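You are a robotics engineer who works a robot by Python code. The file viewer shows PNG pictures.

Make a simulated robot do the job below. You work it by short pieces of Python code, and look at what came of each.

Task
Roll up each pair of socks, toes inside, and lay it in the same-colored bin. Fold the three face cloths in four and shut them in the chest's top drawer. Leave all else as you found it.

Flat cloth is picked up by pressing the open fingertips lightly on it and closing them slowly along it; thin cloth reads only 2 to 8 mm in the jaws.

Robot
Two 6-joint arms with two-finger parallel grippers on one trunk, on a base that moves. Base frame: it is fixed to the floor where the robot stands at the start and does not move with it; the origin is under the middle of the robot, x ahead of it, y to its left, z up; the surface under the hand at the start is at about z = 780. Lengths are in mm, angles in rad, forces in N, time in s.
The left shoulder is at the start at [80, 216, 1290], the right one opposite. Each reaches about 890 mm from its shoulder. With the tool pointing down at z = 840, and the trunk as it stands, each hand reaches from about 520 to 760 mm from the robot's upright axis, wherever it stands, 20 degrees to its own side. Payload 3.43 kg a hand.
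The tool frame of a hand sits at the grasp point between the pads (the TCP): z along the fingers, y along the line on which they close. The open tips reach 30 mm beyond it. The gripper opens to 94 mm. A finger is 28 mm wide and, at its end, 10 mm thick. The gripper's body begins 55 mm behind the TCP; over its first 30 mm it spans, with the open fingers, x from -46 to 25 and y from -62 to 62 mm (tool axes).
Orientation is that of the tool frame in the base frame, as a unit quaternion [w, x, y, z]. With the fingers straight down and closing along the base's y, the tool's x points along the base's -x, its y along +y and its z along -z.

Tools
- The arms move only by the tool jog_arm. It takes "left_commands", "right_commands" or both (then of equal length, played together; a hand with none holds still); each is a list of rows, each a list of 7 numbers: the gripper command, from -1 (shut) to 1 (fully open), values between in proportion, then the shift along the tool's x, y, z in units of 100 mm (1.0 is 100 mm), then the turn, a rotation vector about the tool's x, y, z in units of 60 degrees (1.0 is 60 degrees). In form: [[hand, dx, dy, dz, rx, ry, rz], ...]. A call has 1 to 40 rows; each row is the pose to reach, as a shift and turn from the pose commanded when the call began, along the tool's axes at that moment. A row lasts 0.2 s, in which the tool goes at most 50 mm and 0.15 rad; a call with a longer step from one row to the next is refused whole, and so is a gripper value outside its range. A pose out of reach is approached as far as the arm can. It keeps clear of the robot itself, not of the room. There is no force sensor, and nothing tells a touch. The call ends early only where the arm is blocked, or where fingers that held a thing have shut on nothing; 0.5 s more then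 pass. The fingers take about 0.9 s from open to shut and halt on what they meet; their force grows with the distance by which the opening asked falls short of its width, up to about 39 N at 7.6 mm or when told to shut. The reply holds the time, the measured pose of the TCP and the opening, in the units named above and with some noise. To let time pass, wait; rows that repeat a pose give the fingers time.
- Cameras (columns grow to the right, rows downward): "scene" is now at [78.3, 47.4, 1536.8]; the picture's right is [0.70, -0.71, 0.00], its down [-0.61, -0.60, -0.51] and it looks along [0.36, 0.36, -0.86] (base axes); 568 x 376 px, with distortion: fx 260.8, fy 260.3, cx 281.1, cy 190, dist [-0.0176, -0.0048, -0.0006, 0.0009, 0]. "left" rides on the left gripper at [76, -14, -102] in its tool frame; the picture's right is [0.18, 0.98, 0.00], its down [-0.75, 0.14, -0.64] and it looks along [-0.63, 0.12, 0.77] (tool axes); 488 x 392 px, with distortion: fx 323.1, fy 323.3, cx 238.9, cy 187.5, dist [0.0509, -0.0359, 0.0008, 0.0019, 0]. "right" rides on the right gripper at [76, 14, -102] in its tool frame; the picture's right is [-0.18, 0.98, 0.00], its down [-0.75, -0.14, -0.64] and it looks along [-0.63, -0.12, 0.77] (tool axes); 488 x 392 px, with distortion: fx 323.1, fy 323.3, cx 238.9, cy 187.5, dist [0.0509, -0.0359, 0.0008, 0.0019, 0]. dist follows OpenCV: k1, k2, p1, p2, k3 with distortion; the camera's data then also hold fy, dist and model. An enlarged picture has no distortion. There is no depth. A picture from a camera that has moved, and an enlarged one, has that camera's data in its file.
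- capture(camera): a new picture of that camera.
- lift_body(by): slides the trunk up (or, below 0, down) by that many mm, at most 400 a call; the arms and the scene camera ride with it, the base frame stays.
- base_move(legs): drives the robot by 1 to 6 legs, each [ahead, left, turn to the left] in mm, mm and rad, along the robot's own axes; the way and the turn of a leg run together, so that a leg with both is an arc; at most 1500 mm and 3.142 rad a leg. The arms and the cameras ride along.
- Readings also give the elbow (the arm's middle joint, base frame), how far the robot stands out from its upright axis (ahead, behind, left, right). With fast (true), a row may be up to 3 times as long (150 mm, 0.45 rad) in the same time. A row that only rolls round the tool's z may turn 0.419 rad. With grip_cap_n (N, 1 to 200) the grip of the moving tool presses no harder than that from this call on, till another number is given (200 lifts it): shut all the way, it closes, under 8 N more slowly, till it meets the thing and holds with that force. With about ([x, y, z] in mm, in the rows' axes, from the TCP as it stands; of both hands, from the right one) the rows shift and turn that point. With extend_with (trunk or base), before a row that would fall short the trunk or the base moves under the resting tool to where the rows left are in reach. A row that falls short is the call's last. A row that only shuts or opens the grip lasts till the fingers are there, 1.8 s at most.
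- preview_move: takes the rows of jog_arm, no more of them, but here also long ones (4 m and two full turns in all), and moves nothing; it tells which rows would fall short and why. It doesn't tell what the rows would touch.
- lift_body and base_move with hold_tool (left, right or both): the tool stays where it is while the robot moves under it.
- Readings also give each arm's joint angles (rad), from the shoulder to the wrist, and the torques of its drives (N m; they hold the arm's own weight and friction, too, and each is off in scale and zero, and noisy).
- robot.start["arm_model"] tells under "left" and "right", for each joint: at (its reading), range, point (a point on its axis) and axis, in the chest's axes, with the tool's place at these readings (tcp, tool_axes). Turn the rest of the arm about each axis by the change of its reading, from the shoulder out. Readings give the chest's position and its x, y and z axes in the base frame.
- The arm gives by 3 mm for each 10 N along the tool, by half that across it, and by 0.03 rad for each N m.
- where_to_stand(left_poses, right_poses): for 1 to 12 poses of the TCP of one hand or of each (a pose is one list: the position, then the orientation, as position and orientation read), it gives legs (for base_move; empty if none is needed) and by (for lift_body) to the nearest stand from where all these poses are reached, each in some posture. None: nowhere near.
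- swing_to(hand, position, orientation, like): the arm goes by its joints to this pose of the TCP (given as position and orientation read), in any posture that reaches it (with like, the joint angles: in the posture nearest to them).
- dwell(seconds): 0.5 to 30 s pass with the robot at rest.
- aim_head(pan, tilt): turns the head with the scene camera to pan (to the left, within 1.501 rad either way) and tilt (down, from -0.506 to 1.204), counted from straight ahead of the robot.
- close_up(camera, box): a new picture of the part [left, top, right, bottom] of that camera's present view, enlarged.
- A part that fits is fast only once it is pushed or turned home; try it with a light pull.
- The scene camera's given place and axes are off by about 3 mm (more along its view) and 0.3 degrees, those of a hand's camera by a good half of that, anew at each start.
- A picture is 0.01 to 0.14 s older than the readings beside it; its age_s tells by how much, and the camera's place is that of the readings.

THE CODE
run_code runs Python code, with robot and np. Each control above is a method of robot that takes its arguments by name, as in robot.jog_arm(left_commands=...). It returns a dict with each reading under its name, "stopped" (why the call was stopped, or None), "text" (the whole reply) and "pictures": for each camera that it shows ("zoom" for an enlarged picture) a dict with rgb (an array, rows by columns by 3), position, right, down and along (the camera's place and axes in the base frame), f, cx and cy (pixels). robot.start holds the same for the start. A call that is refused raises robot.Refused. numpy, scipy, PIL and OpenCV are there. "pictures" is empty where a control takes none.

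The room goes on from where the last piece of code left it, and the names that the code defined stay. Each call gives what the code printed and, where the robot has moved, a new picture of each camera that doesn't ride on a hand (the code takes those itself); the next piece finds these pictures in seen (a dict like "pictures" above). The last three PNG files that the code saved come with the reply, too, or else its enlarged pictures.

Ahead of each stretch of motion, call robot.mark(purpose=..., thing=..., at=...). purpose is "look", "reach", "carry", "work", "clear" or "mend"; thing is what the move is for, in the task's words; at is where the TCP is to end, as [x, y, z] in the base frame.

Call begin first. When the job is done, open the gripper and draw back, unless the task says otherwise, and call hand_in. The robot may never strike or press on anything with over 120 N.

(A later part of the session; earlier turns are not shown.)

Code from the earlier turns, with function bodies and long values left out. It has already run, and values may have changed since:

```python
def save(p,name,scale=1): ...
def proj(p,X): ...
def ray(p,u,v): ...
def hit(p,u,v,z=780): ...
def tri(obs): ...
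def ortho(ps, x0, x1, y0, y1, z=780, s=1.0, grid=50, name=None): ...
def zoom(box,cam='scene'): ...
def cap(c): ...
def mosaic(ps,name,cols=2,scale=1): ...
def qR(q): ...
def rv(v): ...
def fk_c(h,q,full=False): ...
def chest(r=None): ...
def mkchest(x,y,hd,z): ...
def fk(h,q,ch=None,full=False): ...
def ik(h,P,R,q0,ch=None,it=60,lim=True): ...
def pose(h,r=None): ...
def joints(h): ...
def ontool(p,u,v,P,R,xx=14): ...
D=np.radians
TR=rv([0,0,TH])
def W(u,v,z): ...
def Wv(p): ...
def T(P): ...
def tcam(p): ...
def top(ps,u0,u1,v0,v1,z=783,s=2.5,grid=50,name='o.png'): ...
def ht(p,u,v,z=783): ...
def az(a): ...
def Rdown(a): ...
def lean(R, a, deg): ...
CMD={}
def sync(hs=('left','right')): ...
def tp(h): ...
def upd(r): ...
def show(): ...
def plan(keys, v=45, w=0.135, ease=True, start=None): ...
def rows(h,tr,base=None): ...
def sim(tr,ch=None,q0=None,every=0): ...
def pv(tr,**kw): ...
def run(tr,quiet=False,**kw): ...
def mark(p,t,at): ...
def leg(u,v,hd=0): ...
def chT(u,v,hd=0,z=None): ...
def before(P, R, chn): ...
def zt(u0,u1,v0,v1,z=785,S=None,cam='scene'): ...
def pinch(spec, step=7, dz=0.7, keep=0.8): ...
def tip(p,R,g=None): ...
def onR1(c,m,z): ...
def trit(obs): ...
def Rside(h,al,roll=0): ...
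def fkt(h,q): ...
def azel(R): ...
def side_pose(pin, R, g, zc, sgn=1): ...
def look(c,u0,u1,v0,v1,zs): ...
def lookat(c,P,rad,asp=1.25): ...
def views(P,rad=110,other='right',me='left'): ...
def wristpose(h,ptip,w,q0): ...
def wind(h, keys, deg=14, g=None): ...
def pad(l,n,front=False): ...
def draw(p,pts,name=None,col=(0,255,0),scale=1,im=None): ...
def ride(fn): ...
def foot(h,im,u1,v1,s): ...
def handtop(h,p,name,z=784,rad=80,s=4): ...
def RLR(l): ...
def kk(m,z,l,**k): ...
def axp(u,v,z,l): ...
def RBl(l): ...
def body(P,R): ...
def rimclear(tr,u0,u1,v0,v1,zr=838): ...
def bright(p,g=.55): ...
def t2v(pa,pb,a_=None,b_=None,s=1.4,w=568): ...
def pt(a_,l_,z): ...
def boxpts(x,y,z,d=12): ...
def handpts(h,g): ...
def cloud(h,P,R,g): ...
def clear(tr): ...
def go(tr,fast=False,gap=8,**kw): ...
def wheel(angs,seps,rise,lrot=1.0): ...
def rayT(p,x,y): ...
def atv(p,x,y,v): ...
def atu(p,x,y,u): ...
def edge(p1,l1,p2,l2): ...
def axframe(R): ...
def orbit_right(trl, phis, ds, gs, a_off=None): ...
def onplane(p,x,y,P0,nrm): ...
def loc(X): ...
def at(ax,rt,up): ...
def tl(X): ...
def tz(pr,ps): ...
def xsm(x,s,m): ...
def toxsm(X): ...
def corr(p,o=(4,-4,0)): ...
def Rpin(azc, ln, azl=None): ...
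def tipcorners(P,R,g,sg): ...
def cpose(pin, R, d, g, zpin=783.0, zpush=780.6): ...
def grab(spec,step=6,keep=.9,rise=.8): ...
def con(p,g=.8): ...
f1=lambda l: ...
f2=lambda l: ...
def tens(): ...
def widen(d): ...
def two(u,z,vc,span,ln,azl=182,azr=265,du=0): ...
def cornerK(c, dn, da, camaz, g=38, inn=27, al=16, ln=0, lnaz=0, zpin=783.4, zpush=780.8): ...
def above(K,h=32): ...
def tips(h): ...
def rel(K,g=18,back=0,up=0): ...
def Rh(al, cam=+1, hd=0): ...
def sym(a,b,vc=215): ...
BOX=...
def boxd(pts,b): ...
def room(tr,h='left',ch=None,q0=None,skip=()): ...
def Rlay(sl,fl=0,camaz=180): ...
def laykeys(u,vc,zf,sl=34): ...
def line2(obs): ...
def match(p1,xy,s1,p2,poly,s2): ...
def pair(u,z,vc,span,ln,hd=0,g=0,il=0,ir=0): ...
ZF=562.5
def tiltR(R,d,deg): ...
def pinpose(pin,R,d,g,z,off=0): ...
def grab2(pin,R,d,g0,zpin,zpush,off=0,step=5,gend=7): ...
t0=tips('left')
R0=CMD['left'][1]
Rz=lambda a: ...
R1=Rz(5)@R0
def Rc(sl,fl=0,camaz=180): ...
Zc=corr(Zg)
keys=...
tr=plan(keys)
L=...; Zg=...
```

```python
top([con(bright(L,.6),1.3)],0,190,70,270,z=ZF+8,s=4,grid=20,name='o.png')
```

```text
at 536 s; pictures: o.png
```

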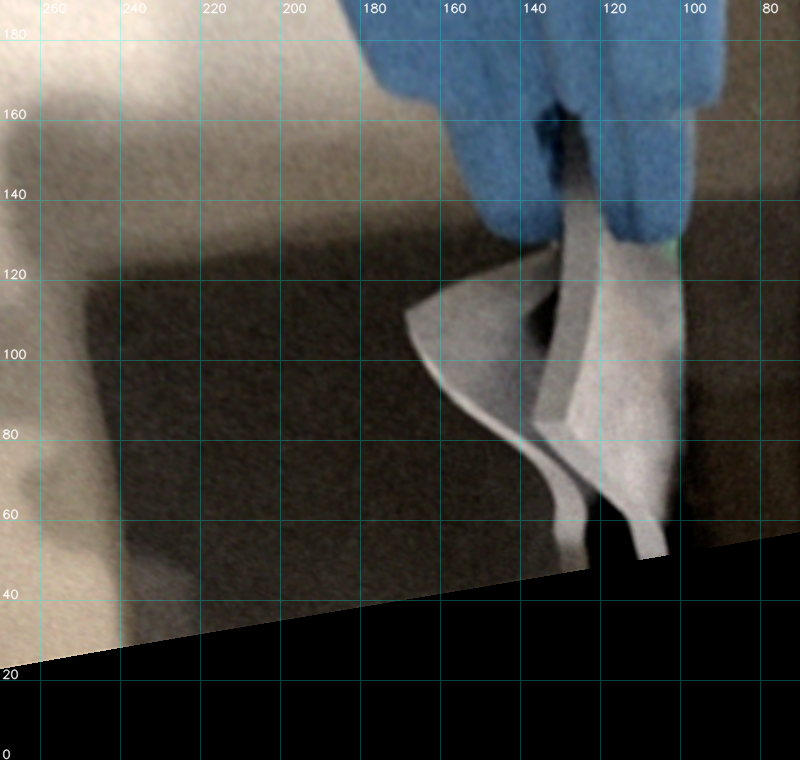

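```python
keys=[{'left':tip((68,148,668),Rc(-8,0,182),0),'v':24},{'left':tip((48,192,626),Rc(-16,0,185),0),'v':24},{'left':tip((36,220,596),Rc(-20,0,186),0),'v':18}]
tr=plan(keys);room(tr)
if go(tr):
    L=cap('left');save(bright(L,.7)['rgb'],'a.png',2);handtop('left',bright(L,.7),'o.png',z=ZF+8,rad=80,s=5)
    S=cap('scene');Zg=zt(-30,160,80,300,z=[566,600],S=S);save(bright(Zg,.55)['rgb'],'b.png',1.6)
```

```text
hand {'panel': (22, 8), 'railR': (34, 0), 'railL': (46, 8), 'floor': (29, 8), 'chest': (38, 0), 'table': (50, 0), 'shirts': (53, 0)}
forearm {'panel': (60, 8), 'railL': (75, 8)}
left 9 rows; worst 0.0 min [  30.    5.    0.   49.   -0. -101.  -49.] max [ 52.  25.   0.  97.  12. -90. -30.] end [ 52.  25.   0.  49.  12. -90. -49.] elbow zmin 897
hand gap min 482 at row 0 lowest {'left': 591}
every row is in reach
t 537.9 stopped None chest [-329.4 -301.  1254.7] hd 0.8
  left [ 37.5 231.8 626.1] err [1.5 1.5 1.9] [ 0.4  0.1 -0.1] open 3.5 q [ 52.  25.   0.  49.  11. -90. -49.] tau [-0.47, 15.08, 0.04, 6.2, 0.13, -0.28, 0.1]
  right [ 213.7 -479.5  897.3] err [-0.8  1.   1.5] [ 0.1 -0.4  0.2] open 36.7 q [ -5.   3.   0. 124.  -4. -89. -20.] tau [0.0, 7.65, -0.17, 9.27, -0.16, 0.56, 0.03]
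at 538 s; pictures: scene, a.png, o.png, b.png
```

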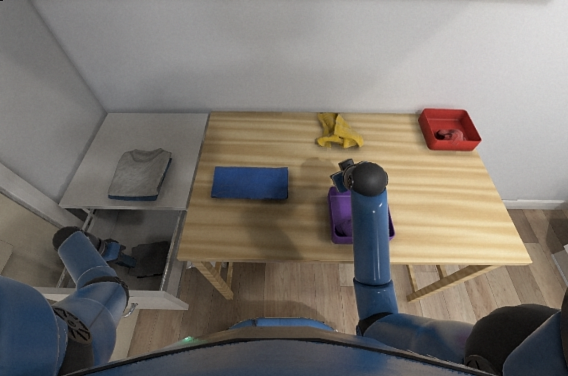

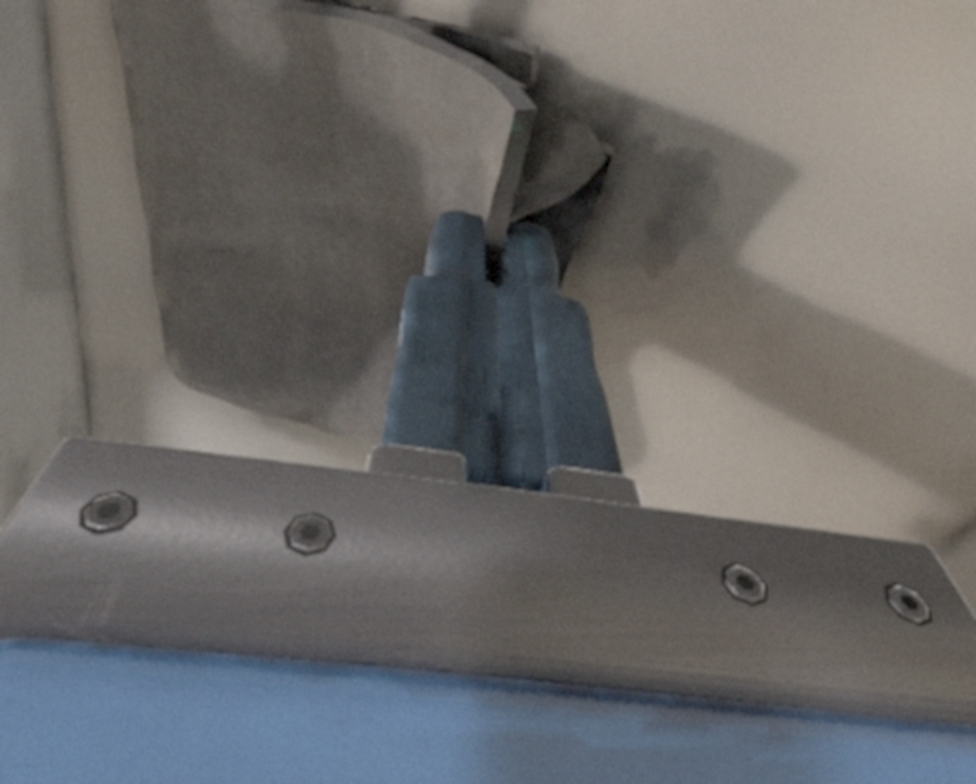

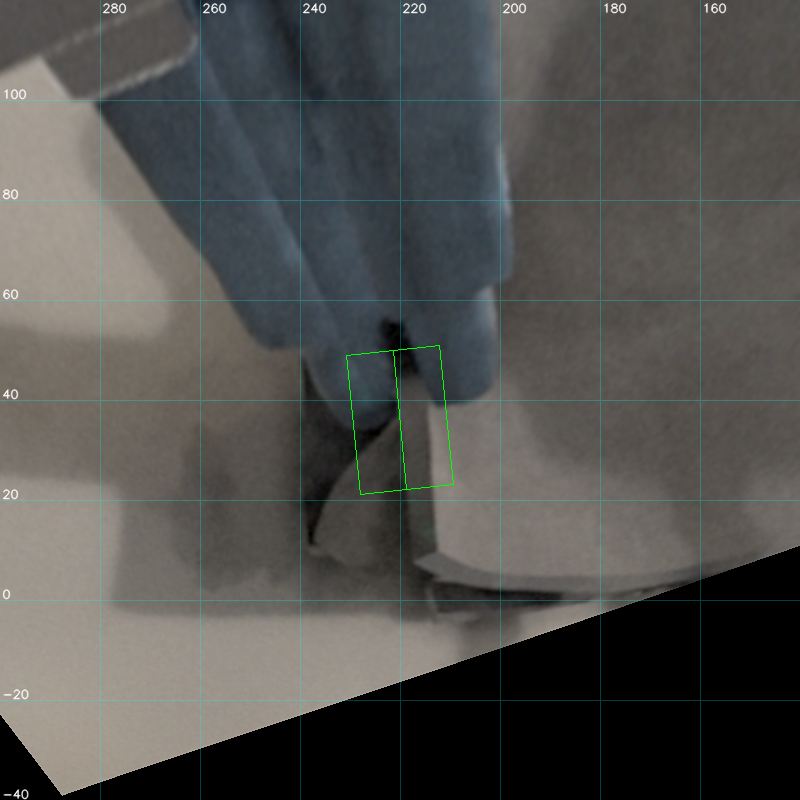

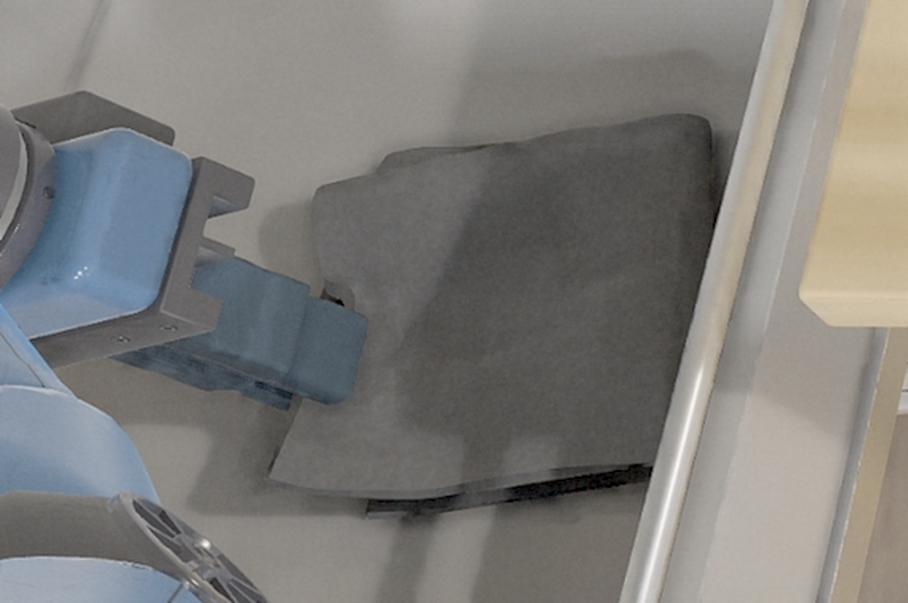

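```python
Zc=corr(Zg)
for nm,(x,y,z) in{'bottom outer near':(367,514,566),'bottom far':(383,160,578),'top far':(316,192,605),'top near':(270,478,600),'crease far':(708,120,590)}.items():print(nm,ht(Zc,x/1.6,y/1.6,z).round())
print('top near',trit([(L,527/2,105/2),(Zc,271/1.6,476/1.6)]),'bottom outer',trit([(L,535/2,52/2),(Zc,367/1.6,514/1.6)]))
Z7=zoom([190,0,360,136],'left');save(con(bright(Z7,.55),1.4)['rgb'],'a.png',2)
```

```text
bottom outer near [ -2. 211. 566.]
bottom far [115. 237. 578.]
top far [ 94. 241. 605.]
top near [  0. 227. 600.]
crease far [127. 122. 590.]
top near (array([ -1.9, 222.1, 608.5]), array([0.7, 0.7])) bottom outer (array([ -2.2, 211.8, 565. ]), array([0.1, 0.1]))
at 538 s; pictures: a.png
```

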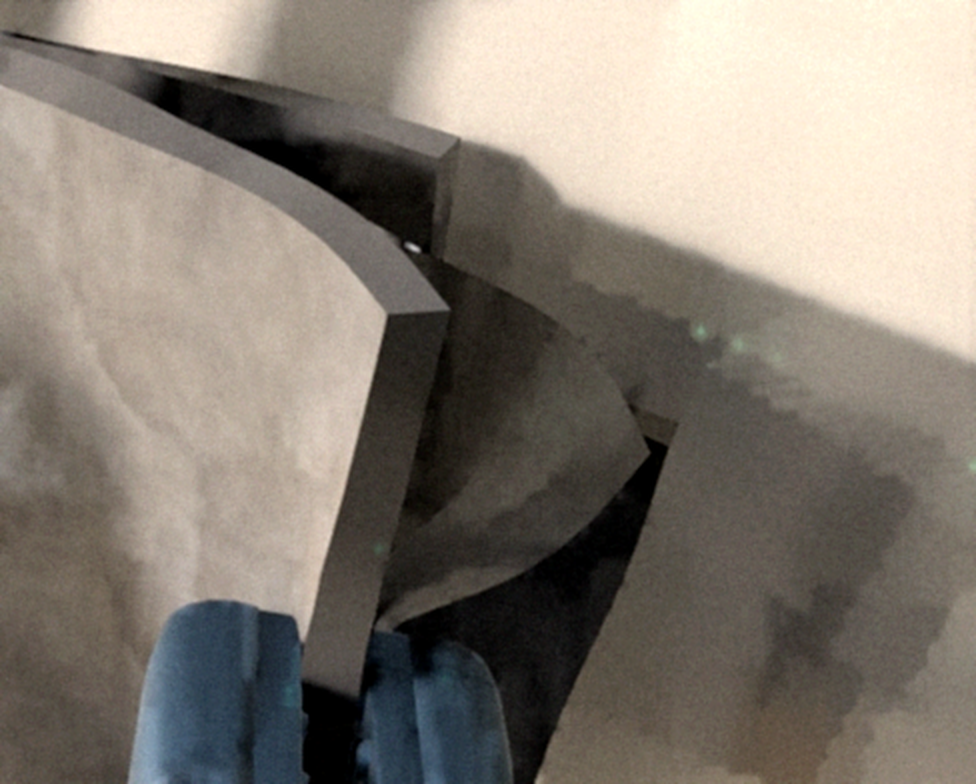

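```python
Kf=tip((41,210,581),Rc(-22,0,183),0)
Kr=rel(Kf,22)
keys=[{'left':Kf,'v':10},{'left':Kr,'n':2},{'left':Kr,'n':1},{'left':(Kr[0]-Kr[1][:,2]*26+np.array([0,6,0]),Kr[1],24),'v':14},{'left':tip((38,200,628),Rc(-8,4,185),50)},{'left':tip((36,170,622),Rc(0,8,188),60)}]
tr=plan(keys,v=30);room(tr)
mark('clear','grey face cloth',keys[-1]['left'][0])
if go(tr):
    L=cap('left');save(bright(L,.7)['rgb'],'a.png',2);handtop('left',bright(L,.7),'o.png',z=ZF+14,rad=110,s=4)
    print('back wall',ht(L,0,0,ZF))
    S=cap('scene');Zg=zt(-30,160,80,300,z=[566,600],S=S);save(bright(Zg,.55)['rgb'],'b.png',1.6)
```

```text
hand {'panel': (3, 10), 'railR': (43, 10), 'railL': (47, 0), 'floor': (14, 1)}
forearm {'panel': (55, 2), 'railL': (62, 1)}
left 11 rows; worst 0.0 min [ 44.   1.   0.  41.   6. -94. -52.] max [ 52.  27.   0.  89.  13. -84. -37.] end [ 44.   1.   0.  89.   6. -84. -37.] elbow zmin 893
hand gap min 565 at row 10 lowest {'left': 576}
every row is in reach
t 540.5 stopped None chest [-328.9 -300.8 1254.7] hd 0.8
  left [ 33.  171.7 653.8] err [1.1 1.7 2.1] [ 0.   0.8 -0.1] open 59.7 q [ 44.   1.   0.  89.   5. -85. -37.] tau [0.25, 7.85, 0.08, 7.04, -0.08, 0.16, 0.08]
  right [ 214.1 -479.4  897. ] err [-0.5  1.2  1.2] [ 0.1 -0.4  0.2] open 36.7 q [ -5.   3.   0. 124.  -4. -89. -20.] tau [0.23, 7.6, -0.27, 9.72, -0.08, 0.5, 0.0]
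back wall [ 43.6  38.7 562.5]
at 540 s; pictures: scene, a.png, o.png, b.png
```

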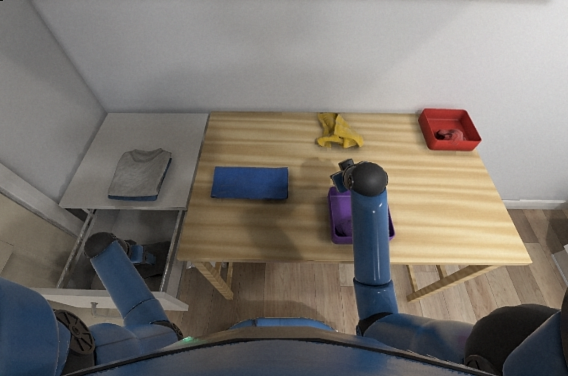

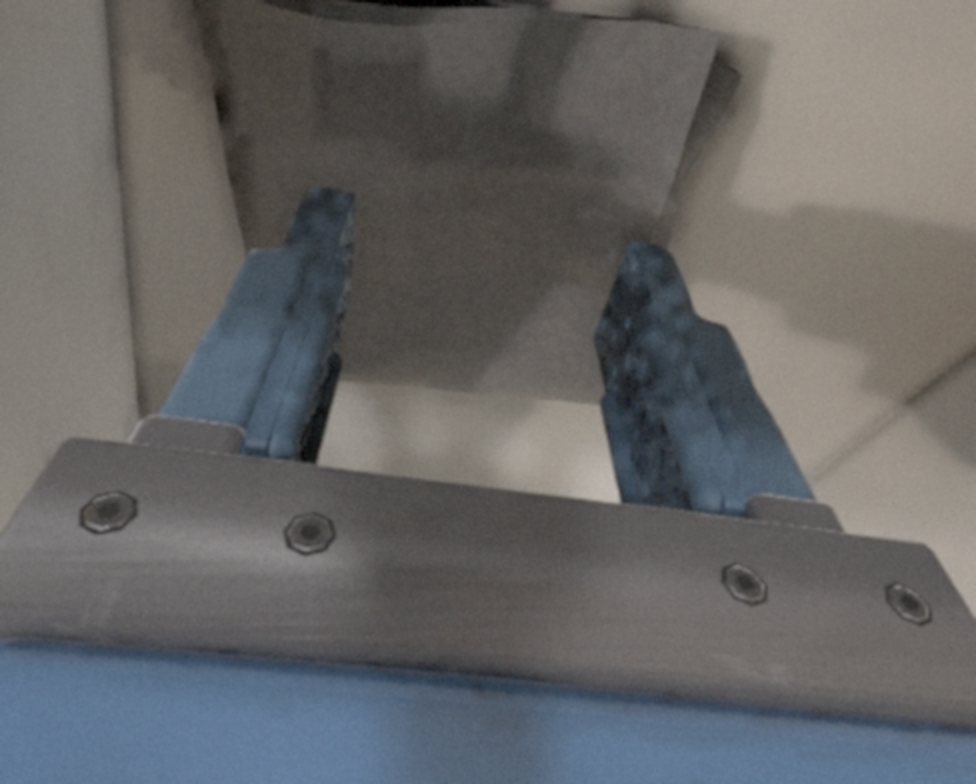

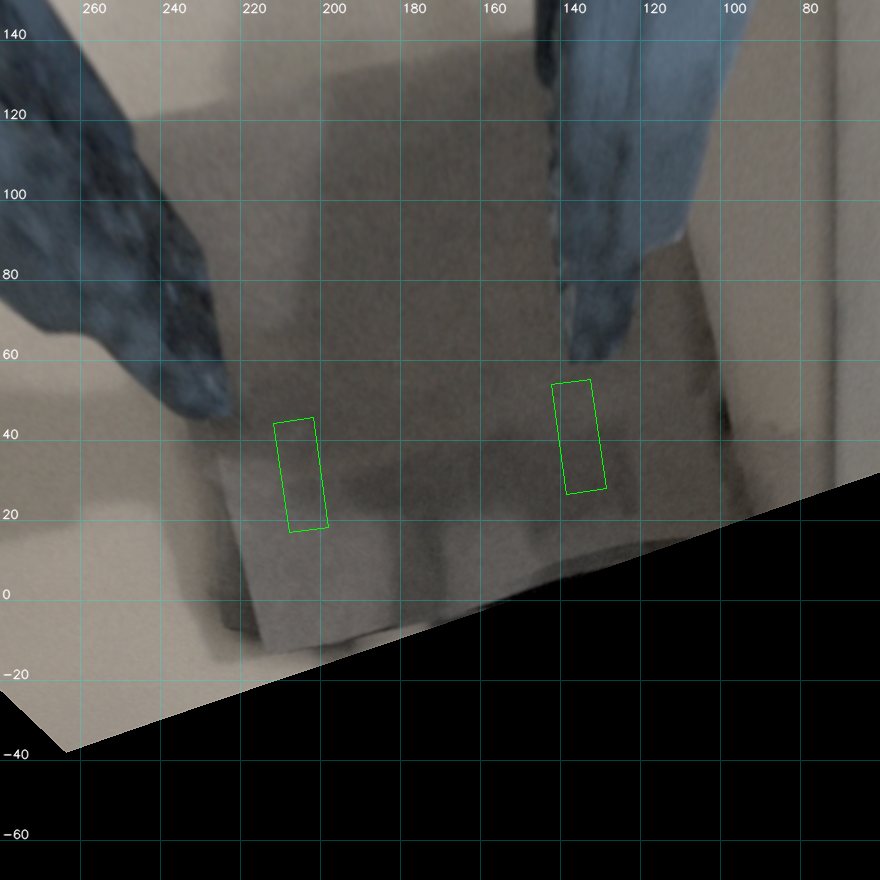

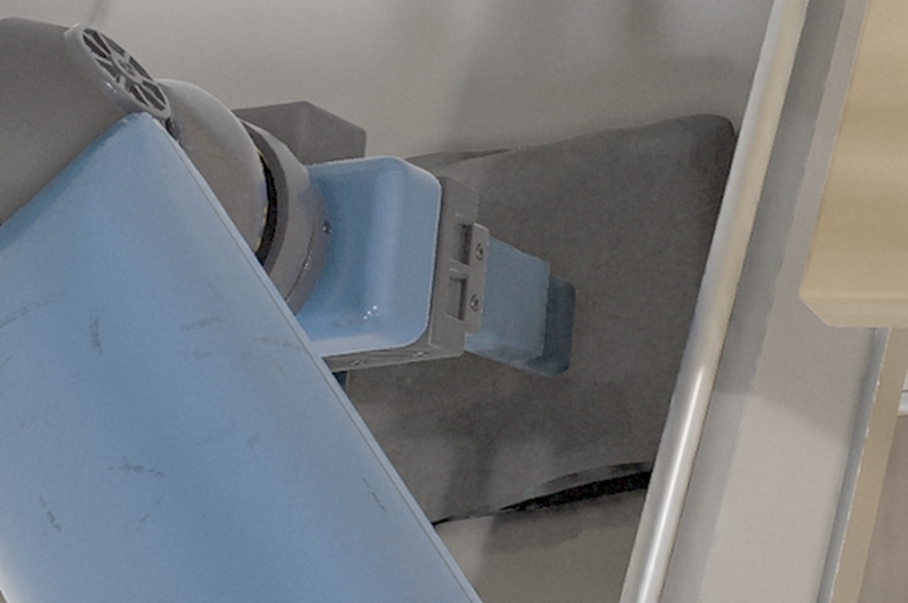

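```python
def room(tr,h='left',ch=None,q0=None,skip=(),off=0):
    q=joints(h) if q0 is None else q0;out={k:(1e9,0) for k in BOX};oa={k:(1e9,0) for k in BOX}
    for i,(P,R,g) in enumerate(tr[h]):
        q,e,er=ik(h,Wv(P),TR@R,q,ch);pts=fk(h,q,ch,True)[2];el=T(pts[3]);wr=T(pts[5])
        seg=el+np.linspace(0,1,12)[:,None]*(wr-el);c=cloud(h,P+off,R,g)
        for k,b in BOX.items():
            d=boxd(c,b);out[k]=min(out[k],(round(d),i));d=boxd(seg,b)-58;oa[k]=min(oa[k],(round(d),i))
    print('hand',{k:v for k,v in out.items() if v[0]<50});print('forearm',{k:v for k,v in oa.items() if v[0]<50})
    return min(min(v[0] for k,v in out.items() if k not in skip),min(v[0] for v in oa.values()))
def press(u,v,zlow,fl,camaz,g):
    R=lean(Rdown(camaz),camaz+180,fl);return tip((u,v,zlow+12*np.sin(D(fl))),R,g)
zp=ZF+12.5-1.9
keys=[{'left':press(46,161,zp+16,3,191,54),'v':22},{'left':press(46,161,zp,3,191,54),'v':9}]
tr=plan(keys)
keys2=[{'left':press(110,172,zp,12,187,54),'v':22},{'left':press(178,180,zp,25,181,54),'v':22}]
t2=plan(keys2,start={'left':tr['left'][-1]})
tt={'left':tr['left']+t2['left']}
mark('work','grey face cloth: slide to the back of the drawer',t2['left'][-1][0])
sim(tt);r=pv(tt)
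if room(tt,skip=('floor',))>8 and 'every row' in r['text']:
    run(tr);run(t2)
    L=cap('left');save(bright(L,.7)['rgb'],'a.png',2)
    S=cap('scene');Zg=zt(60,290,80,300,z=[566,600],S=S);save(bright(Zg,.55)['rgb'],'b.png',1.6)
```

```text
left 12 rows; worst 0.0 min [ 38.   2.   0.  60.   1. -83. -45.] max [ 42.  15.   0.  86.  18. -55. -29.] end [ 38.  15.   0.  60.  18. -55. -45.] elbow zmin 894
every row is in reach
hand {'panel': (10, 0), 'railR': (32, 2), 'floor': (10, 4), 'chest': (20, 11), 'shirts': (41, 11)}
forearm {'panel': (33, 4), 'chest': (43, 11)}
t 541.7 stopped None chest [-329.6 -301.2 1254.8] hd 0.8
  left [ 45.6 162.8 606.7] err [1.1 2.1 3. ] [ 0.2  0.1 -0.3] open 53.4 q [ 39.   5.   0.  76.   1. -78. -30.] tau [-0.22, 9.37, 0.06, 6.04, 0.04, 0.35, 0.07]
  right [ 213.6 -479.7  897.4] err [-0.9  0.9  1.6] [ 0.1 -0.4  0.2] open 36.7 q [ -5.   3.   0. 124.  -4. -89. -20.] tau [0.02, 7.29, -0.04, 9.4, -0.11, 0.61, 0.05]
t 543.6 stopped None chest [-329.6 -301.1 1254.7] hd 0.8
  left [166.2 181.5 607.9] err [0.9 1.7 2.5] [ 0.2  0.2 -0.5] open 53.4 q [ 38.  15.   0.  60.  18. -56. -46.] tau [0.26, 11.44, 0.01, 6.84, 0.19, 0.5, 0.03]
  right [ 213.6 -479.7  897.4] err [-0.9  0.9  1.6] [ 0.1 -0.4  0.2] open 36.7 q [ -5.   3.   0. 124.  -4. -89. -20.] tau [-0.02, 7.48, -0.15, 9.5, -0.1, 0.59, 0.06]
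at 544 s; pictures: scene, a.png, b.png
```

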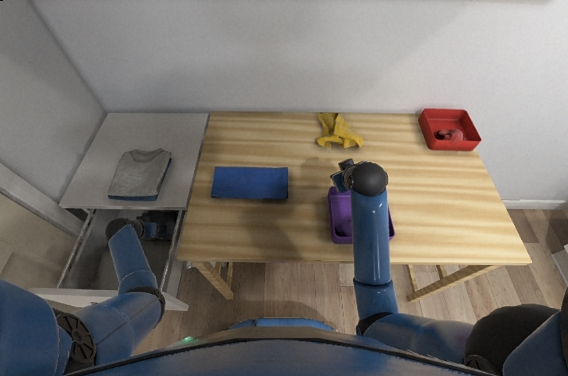

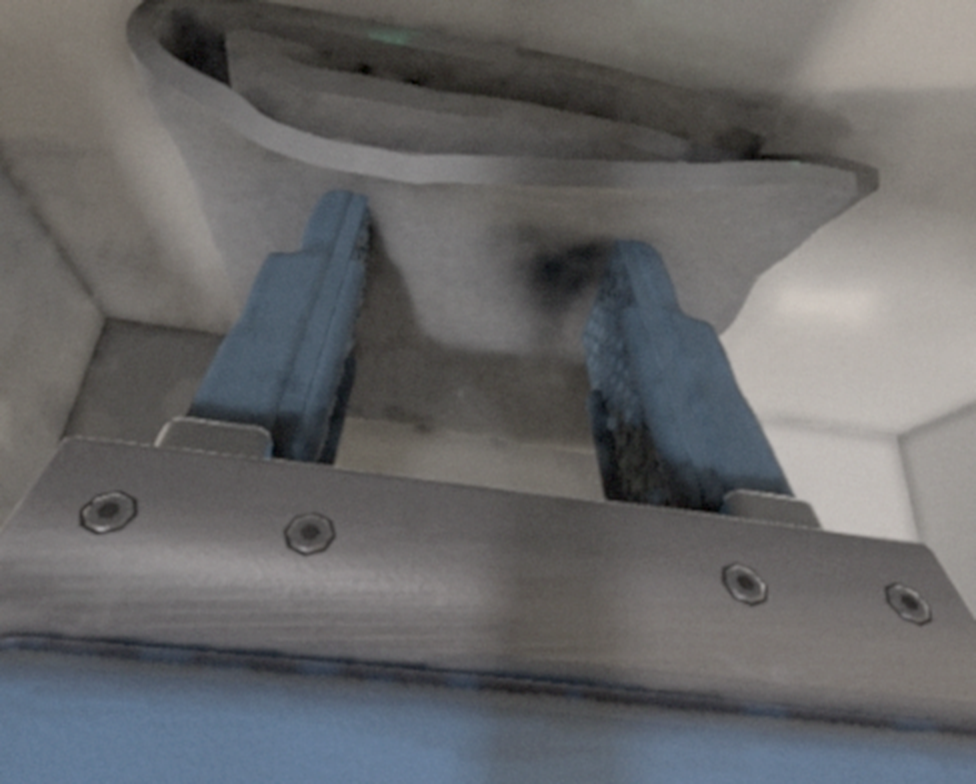

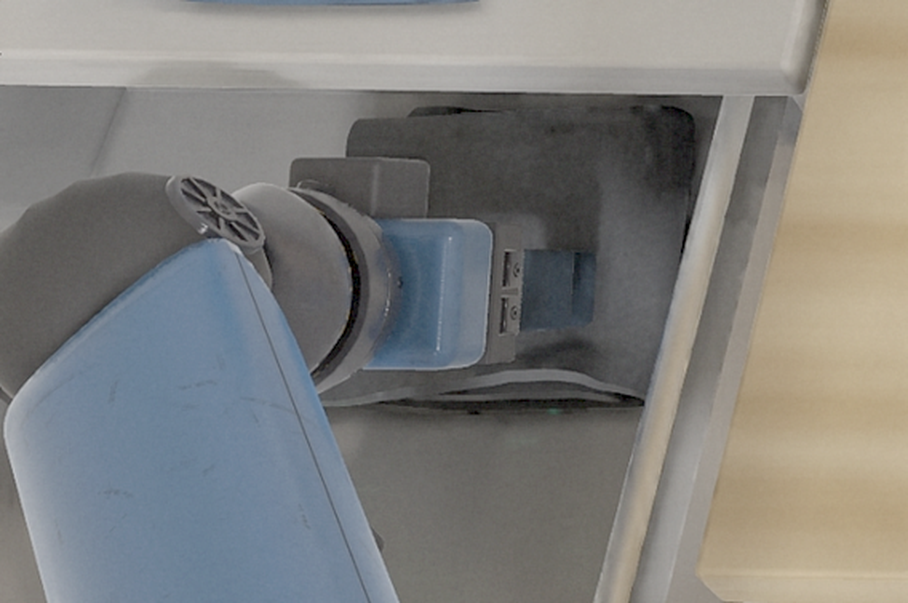

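```python
P,R=CMD['left'];print('back wall',ht(L,105/2,317/2,ZF),ht(L,898/2,436/2,ZF))
keys=[{'left':(P-R[:,2]*22,R,54),'v':16},{'left':tip((115,190,665),lean(Rdown(181),0,16),50)}]
tr=plan(keys,v=36)
mark('clear','grey face cloth',keys[-1]['left'][0])
if room(tr,skip=('floor',))>8 and go(tr):
    Lg=cap('left');save(bright(Lg,.7)['rgb'],'a.png',2)
    top([bright(Lg,.7)],100,290,80,290,z=ZF+16,s=4,grid=20,name='o.png')
    Z7=zoom([60,0,420,290],'left');save(con(bright(Z7,.55),1.3)['rgb'],'b.png',2)
```

```text
back wall [272.3  63.7 562.5] [275.2 372.7 562.5]
hand {'floor': (15, 0), 'chest': (11, 2), 'shirts': (32, 2)}
forearm {'panel': (49, 0), 'chest': (46, 0)}
left 5 rows; worst 0.0 min [ 38.   8.   0.  61.  11. -83. -45.] max [ 41.  14.   0.  86.  18. -56. -41.] end [ 41.   8.   0.  86.  11. -83. -41.] elbow zmin 902
hand gap min 561 at row 4 lowest {'left': 577}
every row is in reach
t 545.1 stopped None chest [-329.3 -300.9 1254.7] hd 0.8
  left [107.  191.5 695.2] err [0.3 1.5 1.4] [ 0.1 -0.1 -0.3] open 49.5 q [ 41.   8.   0.  87.  11. -83. -42.] tau [0.28, 11.29, -0.04, 7.53, 0.27, 0.24, 0.04]
  right [ 213.9 -479.4  897.3] err [-0.7  1.1  1.5] [ 0.1 -0.4  0.2] open 36.7 q [ -5.   3.   0. 124.  -4. -89. -20.] tau [0.1, 7.56, -0.14, 9.78, -0.11, 0.55, 0.02]
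at 545 s; pictures: scene, a.png, o.png, b.png
```

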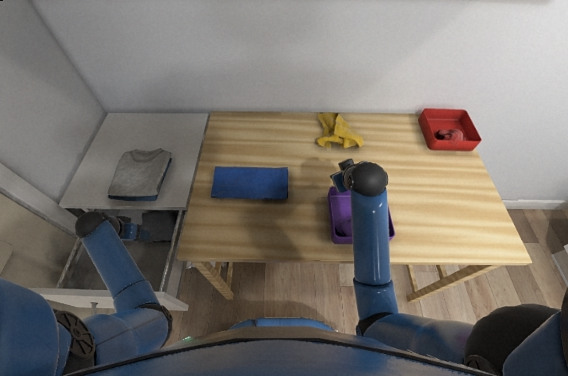

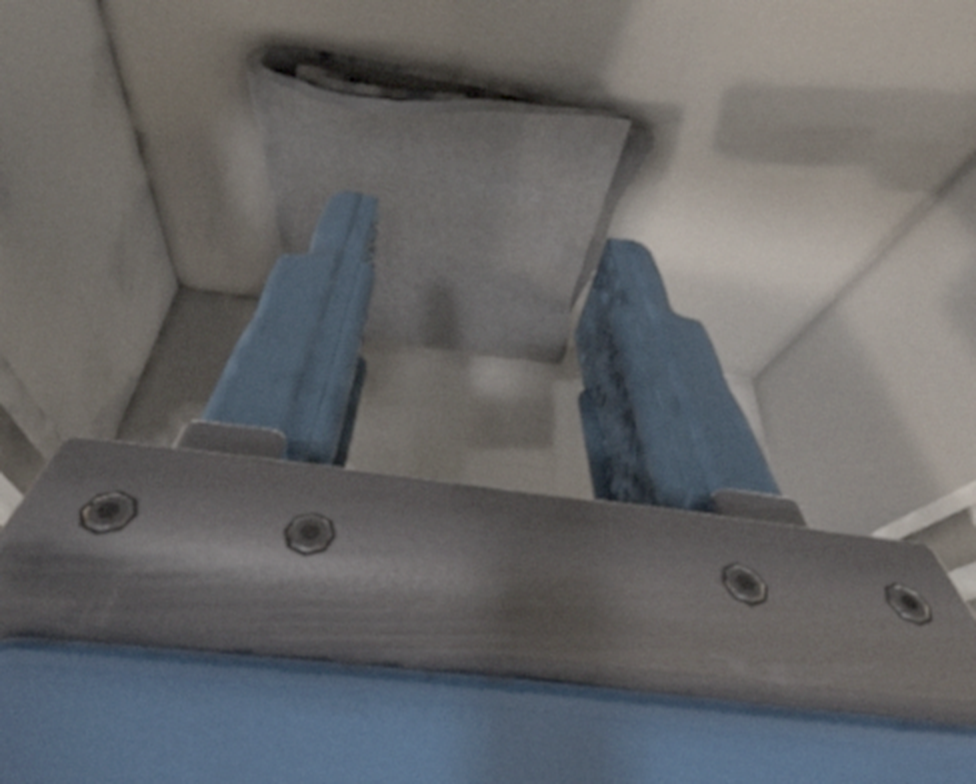

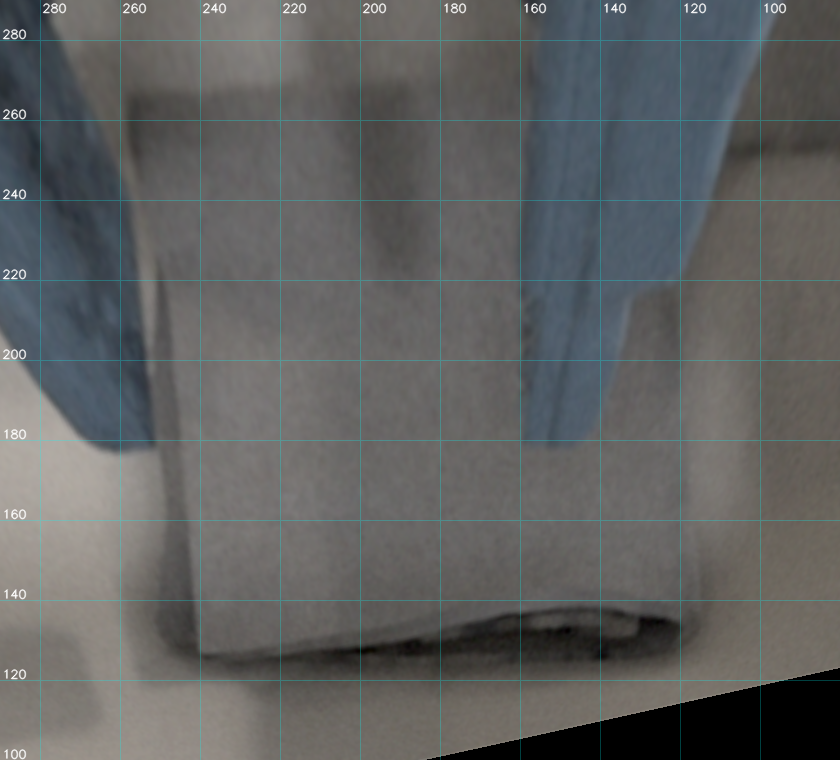

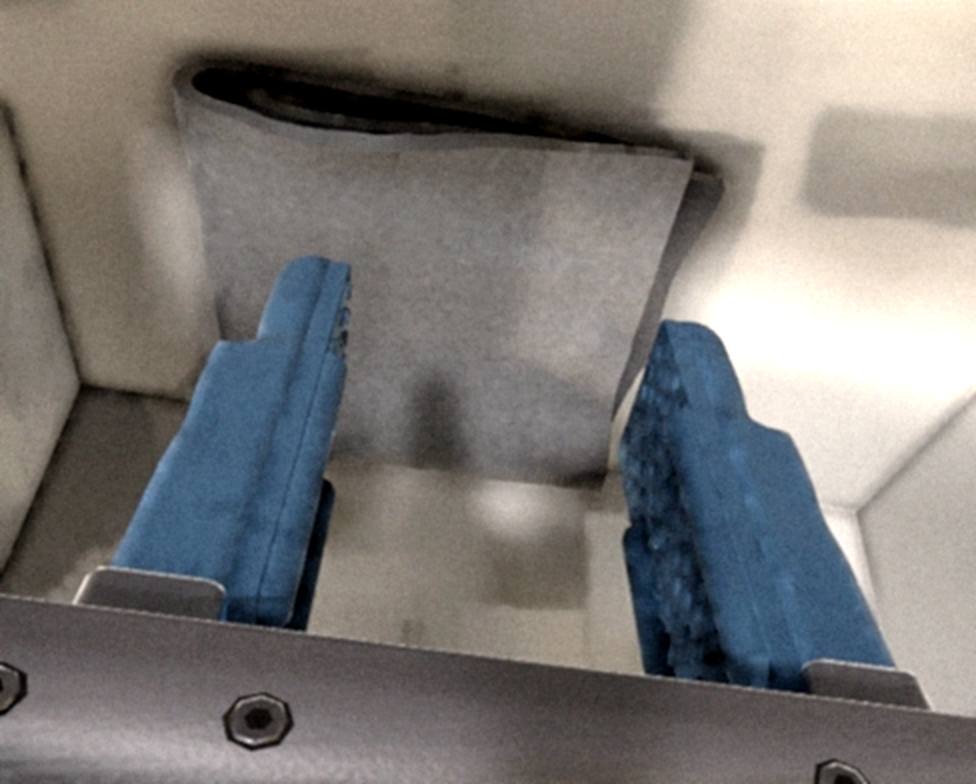

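```python
S=cap('scene');Z=zt(170,350,-350,-40,z=[780,800],S=S);top([corr(bright(Z,.7))],170,350,-350,-40,z=787,s=3,grid=20,name='o.png')
def foldkeys(u,vL,vR,dep=32,fl=0):
    vm=(vL+vR)/2
    return [{'left':tip((u,vL-dep-8,815),Rc(-10,fl),0),'v':20},{'left':tip((u,vm+35,868),Rc(0,fl),0),'v':28},{'left':tip((u,vm-20,868),Rc(12,fl),0),'v':28},{'left':tip((u,vR+dep+24,828),Rc(22,fl),0),'v':26},{'left':tip((u,vR+dep,800),Rc(25,fl),0),'v':16}]
for zc in(1330,1370,1400):
    ch=chT(-329,-301,.8,zc)
    st={'left':tip((248,-100,787),Rc(-14),0)}
    q0,e,_=ik('left',Wv(st['left'][0]),TR@st['left'][1],np.radians([0,20,0,70,0,-90,0]),ch,it=200)
    k=foldkeys(248,-69,-318)+[{'left':tip((248,-305,786),Rc(25),0)},{'left':tip((240,-240,860),Rc(14,5),0)},{'left':tip((205,-150,925),Rc(8,16),0)},{'left':tip((100,20,925),Rc(8,22),0)},{'left':tip((55,200,860),Rc(10,10),0)},{'left':tip((48,335,730),Rc(14,0),0)}]
    t=plan(k,start=st);print(zc,round(e));sim(t,ch,{'left':q0})
```

```text
1330 0
left 37 rows; worst 0.0 min [ -33.   -4.    0.   27.  -21. -113.  -50.] max [ 50.  48.   0. 134.  13. -78.  35.] end [ 50.  19.   0.  70.  -9. -78. -49.] elbow zmin 966
1370 0
left 37 rows; worst 20.6 min [ -33.   -8.    0.   17.  -21. -106.  -49.] max [ 50.  51.   0. 129.  13. -70.  38.] end [ 50.  21.   0.  60.  -9. -70. -48.] elbow zmin 1006
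1400 0
left 37 rows; worst 1893.4 min [ -33.   24.    0.    2. -163. -115.   -5.] max [ 32. 124.   0.  75.  13. -63. 172.] end [ 32. 124.   0.   2. -54. -90. 172.] elbow zmin 1084
at 545 s; pictures: o.png
```

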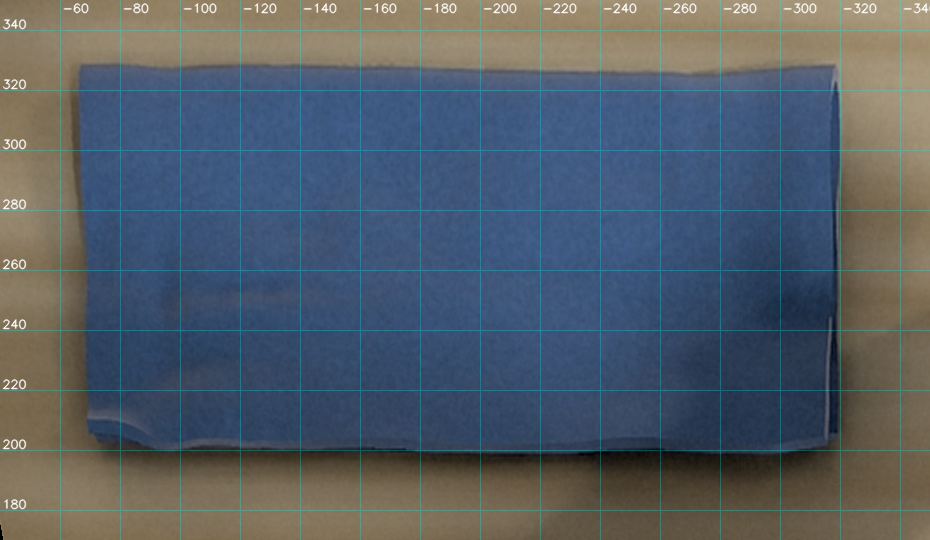

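```python
mark('reach','blue face cloth, left end',[248,-80,820])
ride(lambda: robot.lift_body(by=75))
db=az(-90);Rb=tiltR(Rdown(180),db,13);pinb=(249,-100.5);gb=46
KB=pinpose(pinb,Rb,db,gb,780.6+gb*np.sin(D(13)))
keys=[{'left':tip((100,150,830),lean(Rdown(180),0,14),48),'right':(np.array([225,-560,985.]),lean(Rdown(195),0,38),38)},
      {'left':tip((180,20,860),Rc(-6,8),46),'right':(np.array([250,-650,1000.]),lean(Rdown(182),0,38),38)},{'left':above(KB,32),'right':(np.array([265,-690,1005.]),lean(Rdown(175),0,38),38)}]
tr=plan(keys)
if room(tr)>8 and go(tr):
    L=cap('left');save(L['rgb'],'a.png',2);handtop('left',L,'o.png',z=786,rad=80,s=5)
```

```text
hand {'table': (30, 9)}
forearm {}
left 10 rows; worst 0.0 min [   6.    5.    0.   77.    8. -110.  -41.] max [ 41.  25.   0. 109.  13. -88.  -4.] end [   6.   25.    0.   77.   13. -103.   -4.] elbow zmin 972
right 10 rows; worst 0.0 min [ -2.   4.   0. 110.  -2. -93. -21.] max [ 25.  19.   0. 124.  15. -90. -14.] end [ 25.  19.   0. 110.  15. -93. -14.] elbow zmin 971
hand gap min 521 at row 9 lowest {'left': 761, 'right': 935}
every row is in reach
t 549.2 stopped None chest [-329.6 -300.7 1329.5] hd 0.8
  left [249.1 -70.5 848.6] err [0.1 0.8 1.6] [ 0.1  0.2 -0. ] open 46.4 q [   6.   25.    0.   77.   13. -104.   -4.] tau [0.24, 15.5, 0.01, 7.61, 0.3, 0.09, 0.04]
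  right [ 264.4 -688.4 1006.9] err [-0.6  1.6  1.9] [-0.1 -0.3  0.3] open 36.7 q [ 25.  19.   0. 110.  15. -93. -14.] tau [-0.41, 10.98, -0.06, 9.66, 0.18, 0.56, 0.03]
at 549 s; pictures: scene, a.png, o.png
```

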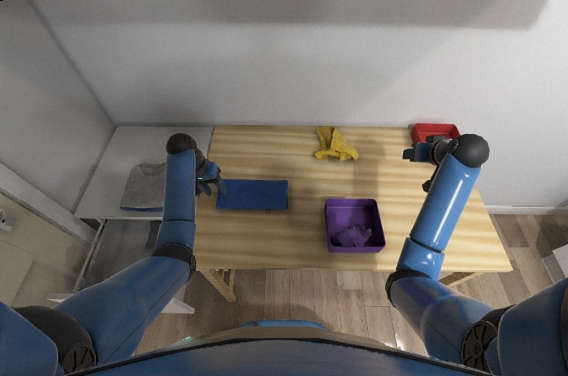

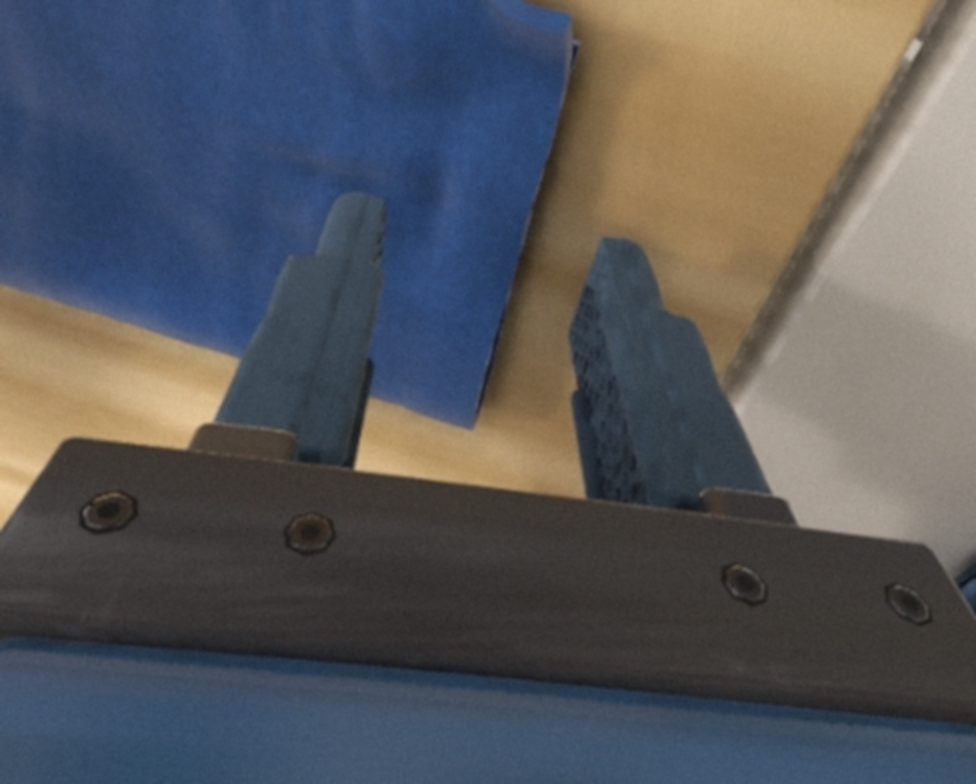

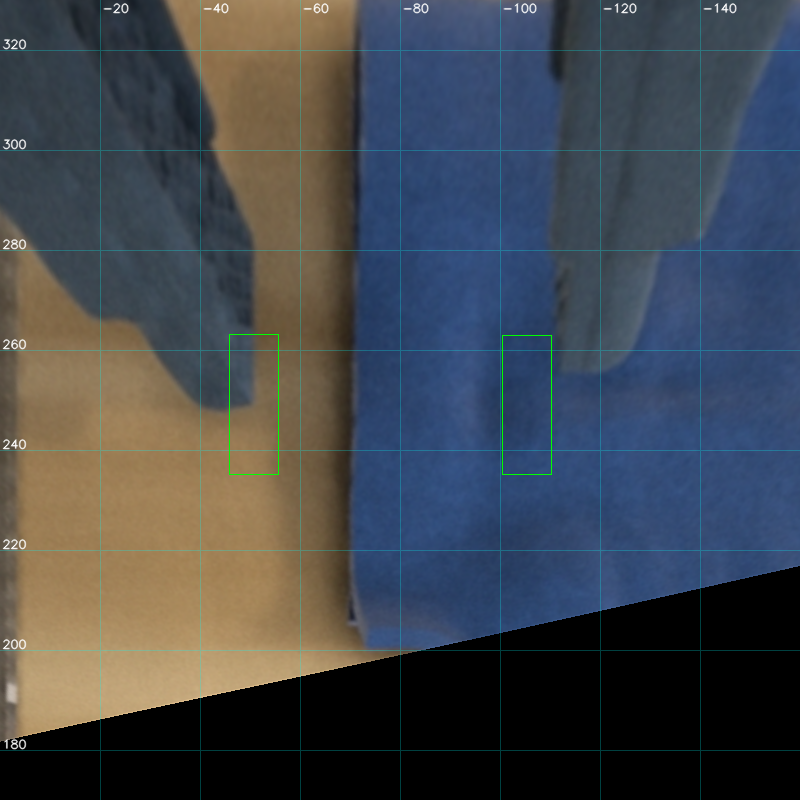

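```python
OT=np.array([0,.8,1.0]);pinb=(249,-101.5)
KB=pinpose(pinb,Rb,db,gb,780.5+gb*np.sin(D(13)),OT)
tr=plan([{'left':above(KB,10),'v':20},{'left':KB,'v':8}])
run(tr)
run({'left':grab2(pinb,Rb,db,gb,787.4,780.5,OT,step=6)})
L=cap('left');save(L['rgb'],'a.png',2)
```

```text
t 550.5 stopped None chest [-330.2 -301.3 1329.6] hd 0.8
  left [249.6 -72.4 816.8] err [0.6 0.7 2.9] [ 0.3  0.1 -0.1] open 46.4 q [  6.  25.   0.  72.  13. -98.  -5.] tau [-0.37, 14.09, 0.04, 5.72, 0.05, 0.19, 0.09]
  right [ 264.2 -688.9 1007.7] err [-0.8  1.1  2.7] [-0.1 -0.3  0.3] open 36.7 q [ 25.  19.   0. 110.  15. -93. -14.] tau [-0.15, 10.81, -0.11, 9.08, 0.27, 0.59, 0.02]
t 553.1 stopped None chest [-329.3 -300.9 1329.4] hd 0.8
  left [249.6 -90.8 815.8] err [0.6 1.4 1. ] [-0.1  0.3 -0.3] open 7.8 q [  4.  25.   0.  72.  13. -98.  -3.] tau [-0.15, 15.21, -0.02, 7.06, 0.21, 0.03, 0.08]
  right [ 264.8 -688.6 1007.5] err [-0.2  1.4  2.5] [-0.1 -0.3  0.3] open 36.7 q [ 25.  19.   0. 110.  15. -93. -14.] tau [0.07, 10.9, -0.04, 9.31, 0.28, 0.56, 0.03]
at 553 s; pictures: scene, a.png
```

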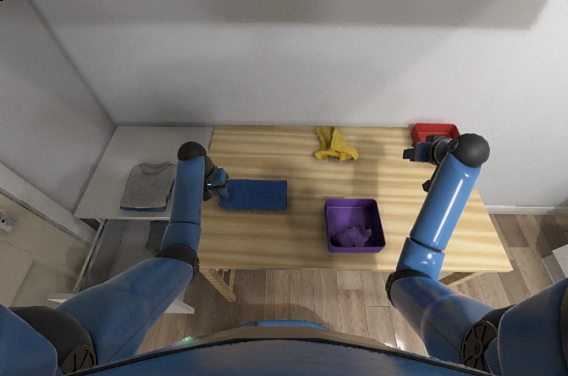

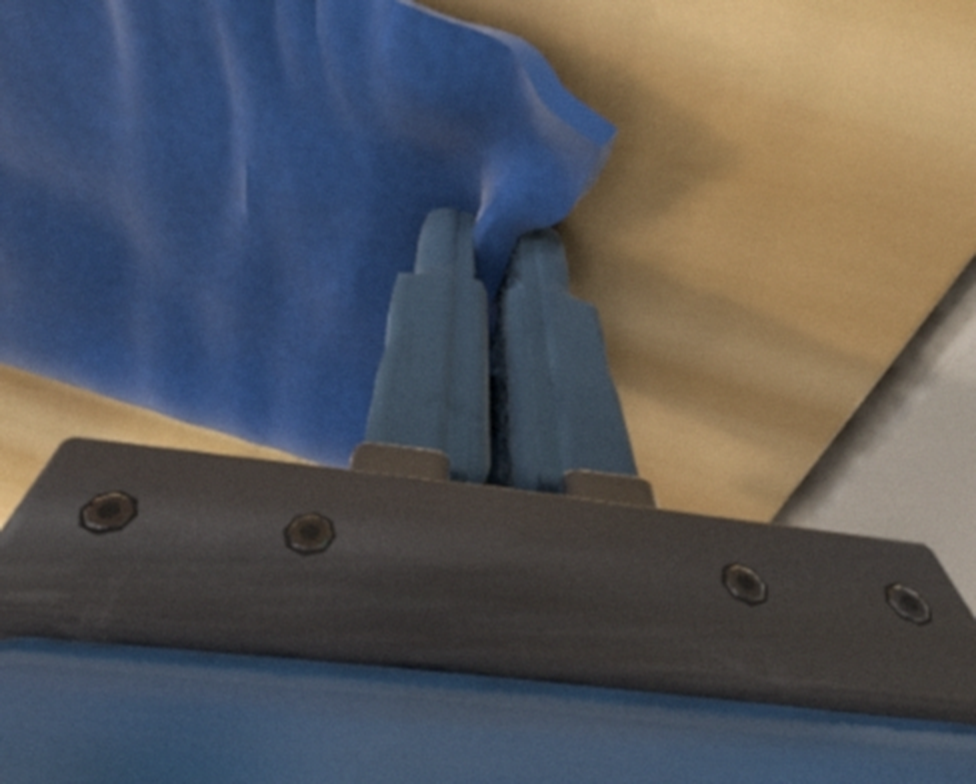

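```python
k=foldkeys(248.5,-70,-320,dep=31)
k[-1]={'left':tip((248,-289,803),Rc(25),0),'v':16}
tr=plan(k)
mark('work','blue face cloth: second fold',k[-1]['left'][0])
if room(tr,skip=('table',))>8 and go(tr):
    L=cap('left');save(L['rgb'],'a.png',2);handtop('left',L,'o.png',z=786,rad=90,s=4)
    S=cap('scene');Z=zt(170,350,-350,-150,z=[780,820],S=S);save(bright(Z,.7)['rgb'],'b.png',1.6)
```

```text
hand {'table': (12, 0)}
forearm {}
left 13 rows; worst 0.0 min [ -32.   24.    0.   40.  -21. -111.   -2.] max [  3.  43.   0.  84.  12. -96.  31.] end [-32.  43.   0.  40. -21. -96.  31.] elbow zmin 1015
hand gap min 193 at row 12 lowest {'left': 792}
every row is in reach
t 556.1 stopped None chest [-329.1 -301.1 1329.5] hd 0.8
  left [ 247.6 -300.8  831.5] err [-0.4  0.9  1.3] [-0.1  0.2 -0.1] open 6.6 q [-32.  43.   0.  41. -21. -97.  31.] tau [-0.09, 19.08, -0.04, 7.06, -0.29, -0.23, 0.03]
  right [ 265.  -688.6 1007.3] err [-0.   1.4  2.3] [-0.1 -0.3  0.3] open 36.7 q [ 25.  19.   0. 110.  15. -93. -14.] tau [0.14, 11.21, 0.1, 9.12, 0.36, 0.51, 0.06]
at 556 s; pictures: scene, a.png, o.png, b.png
```

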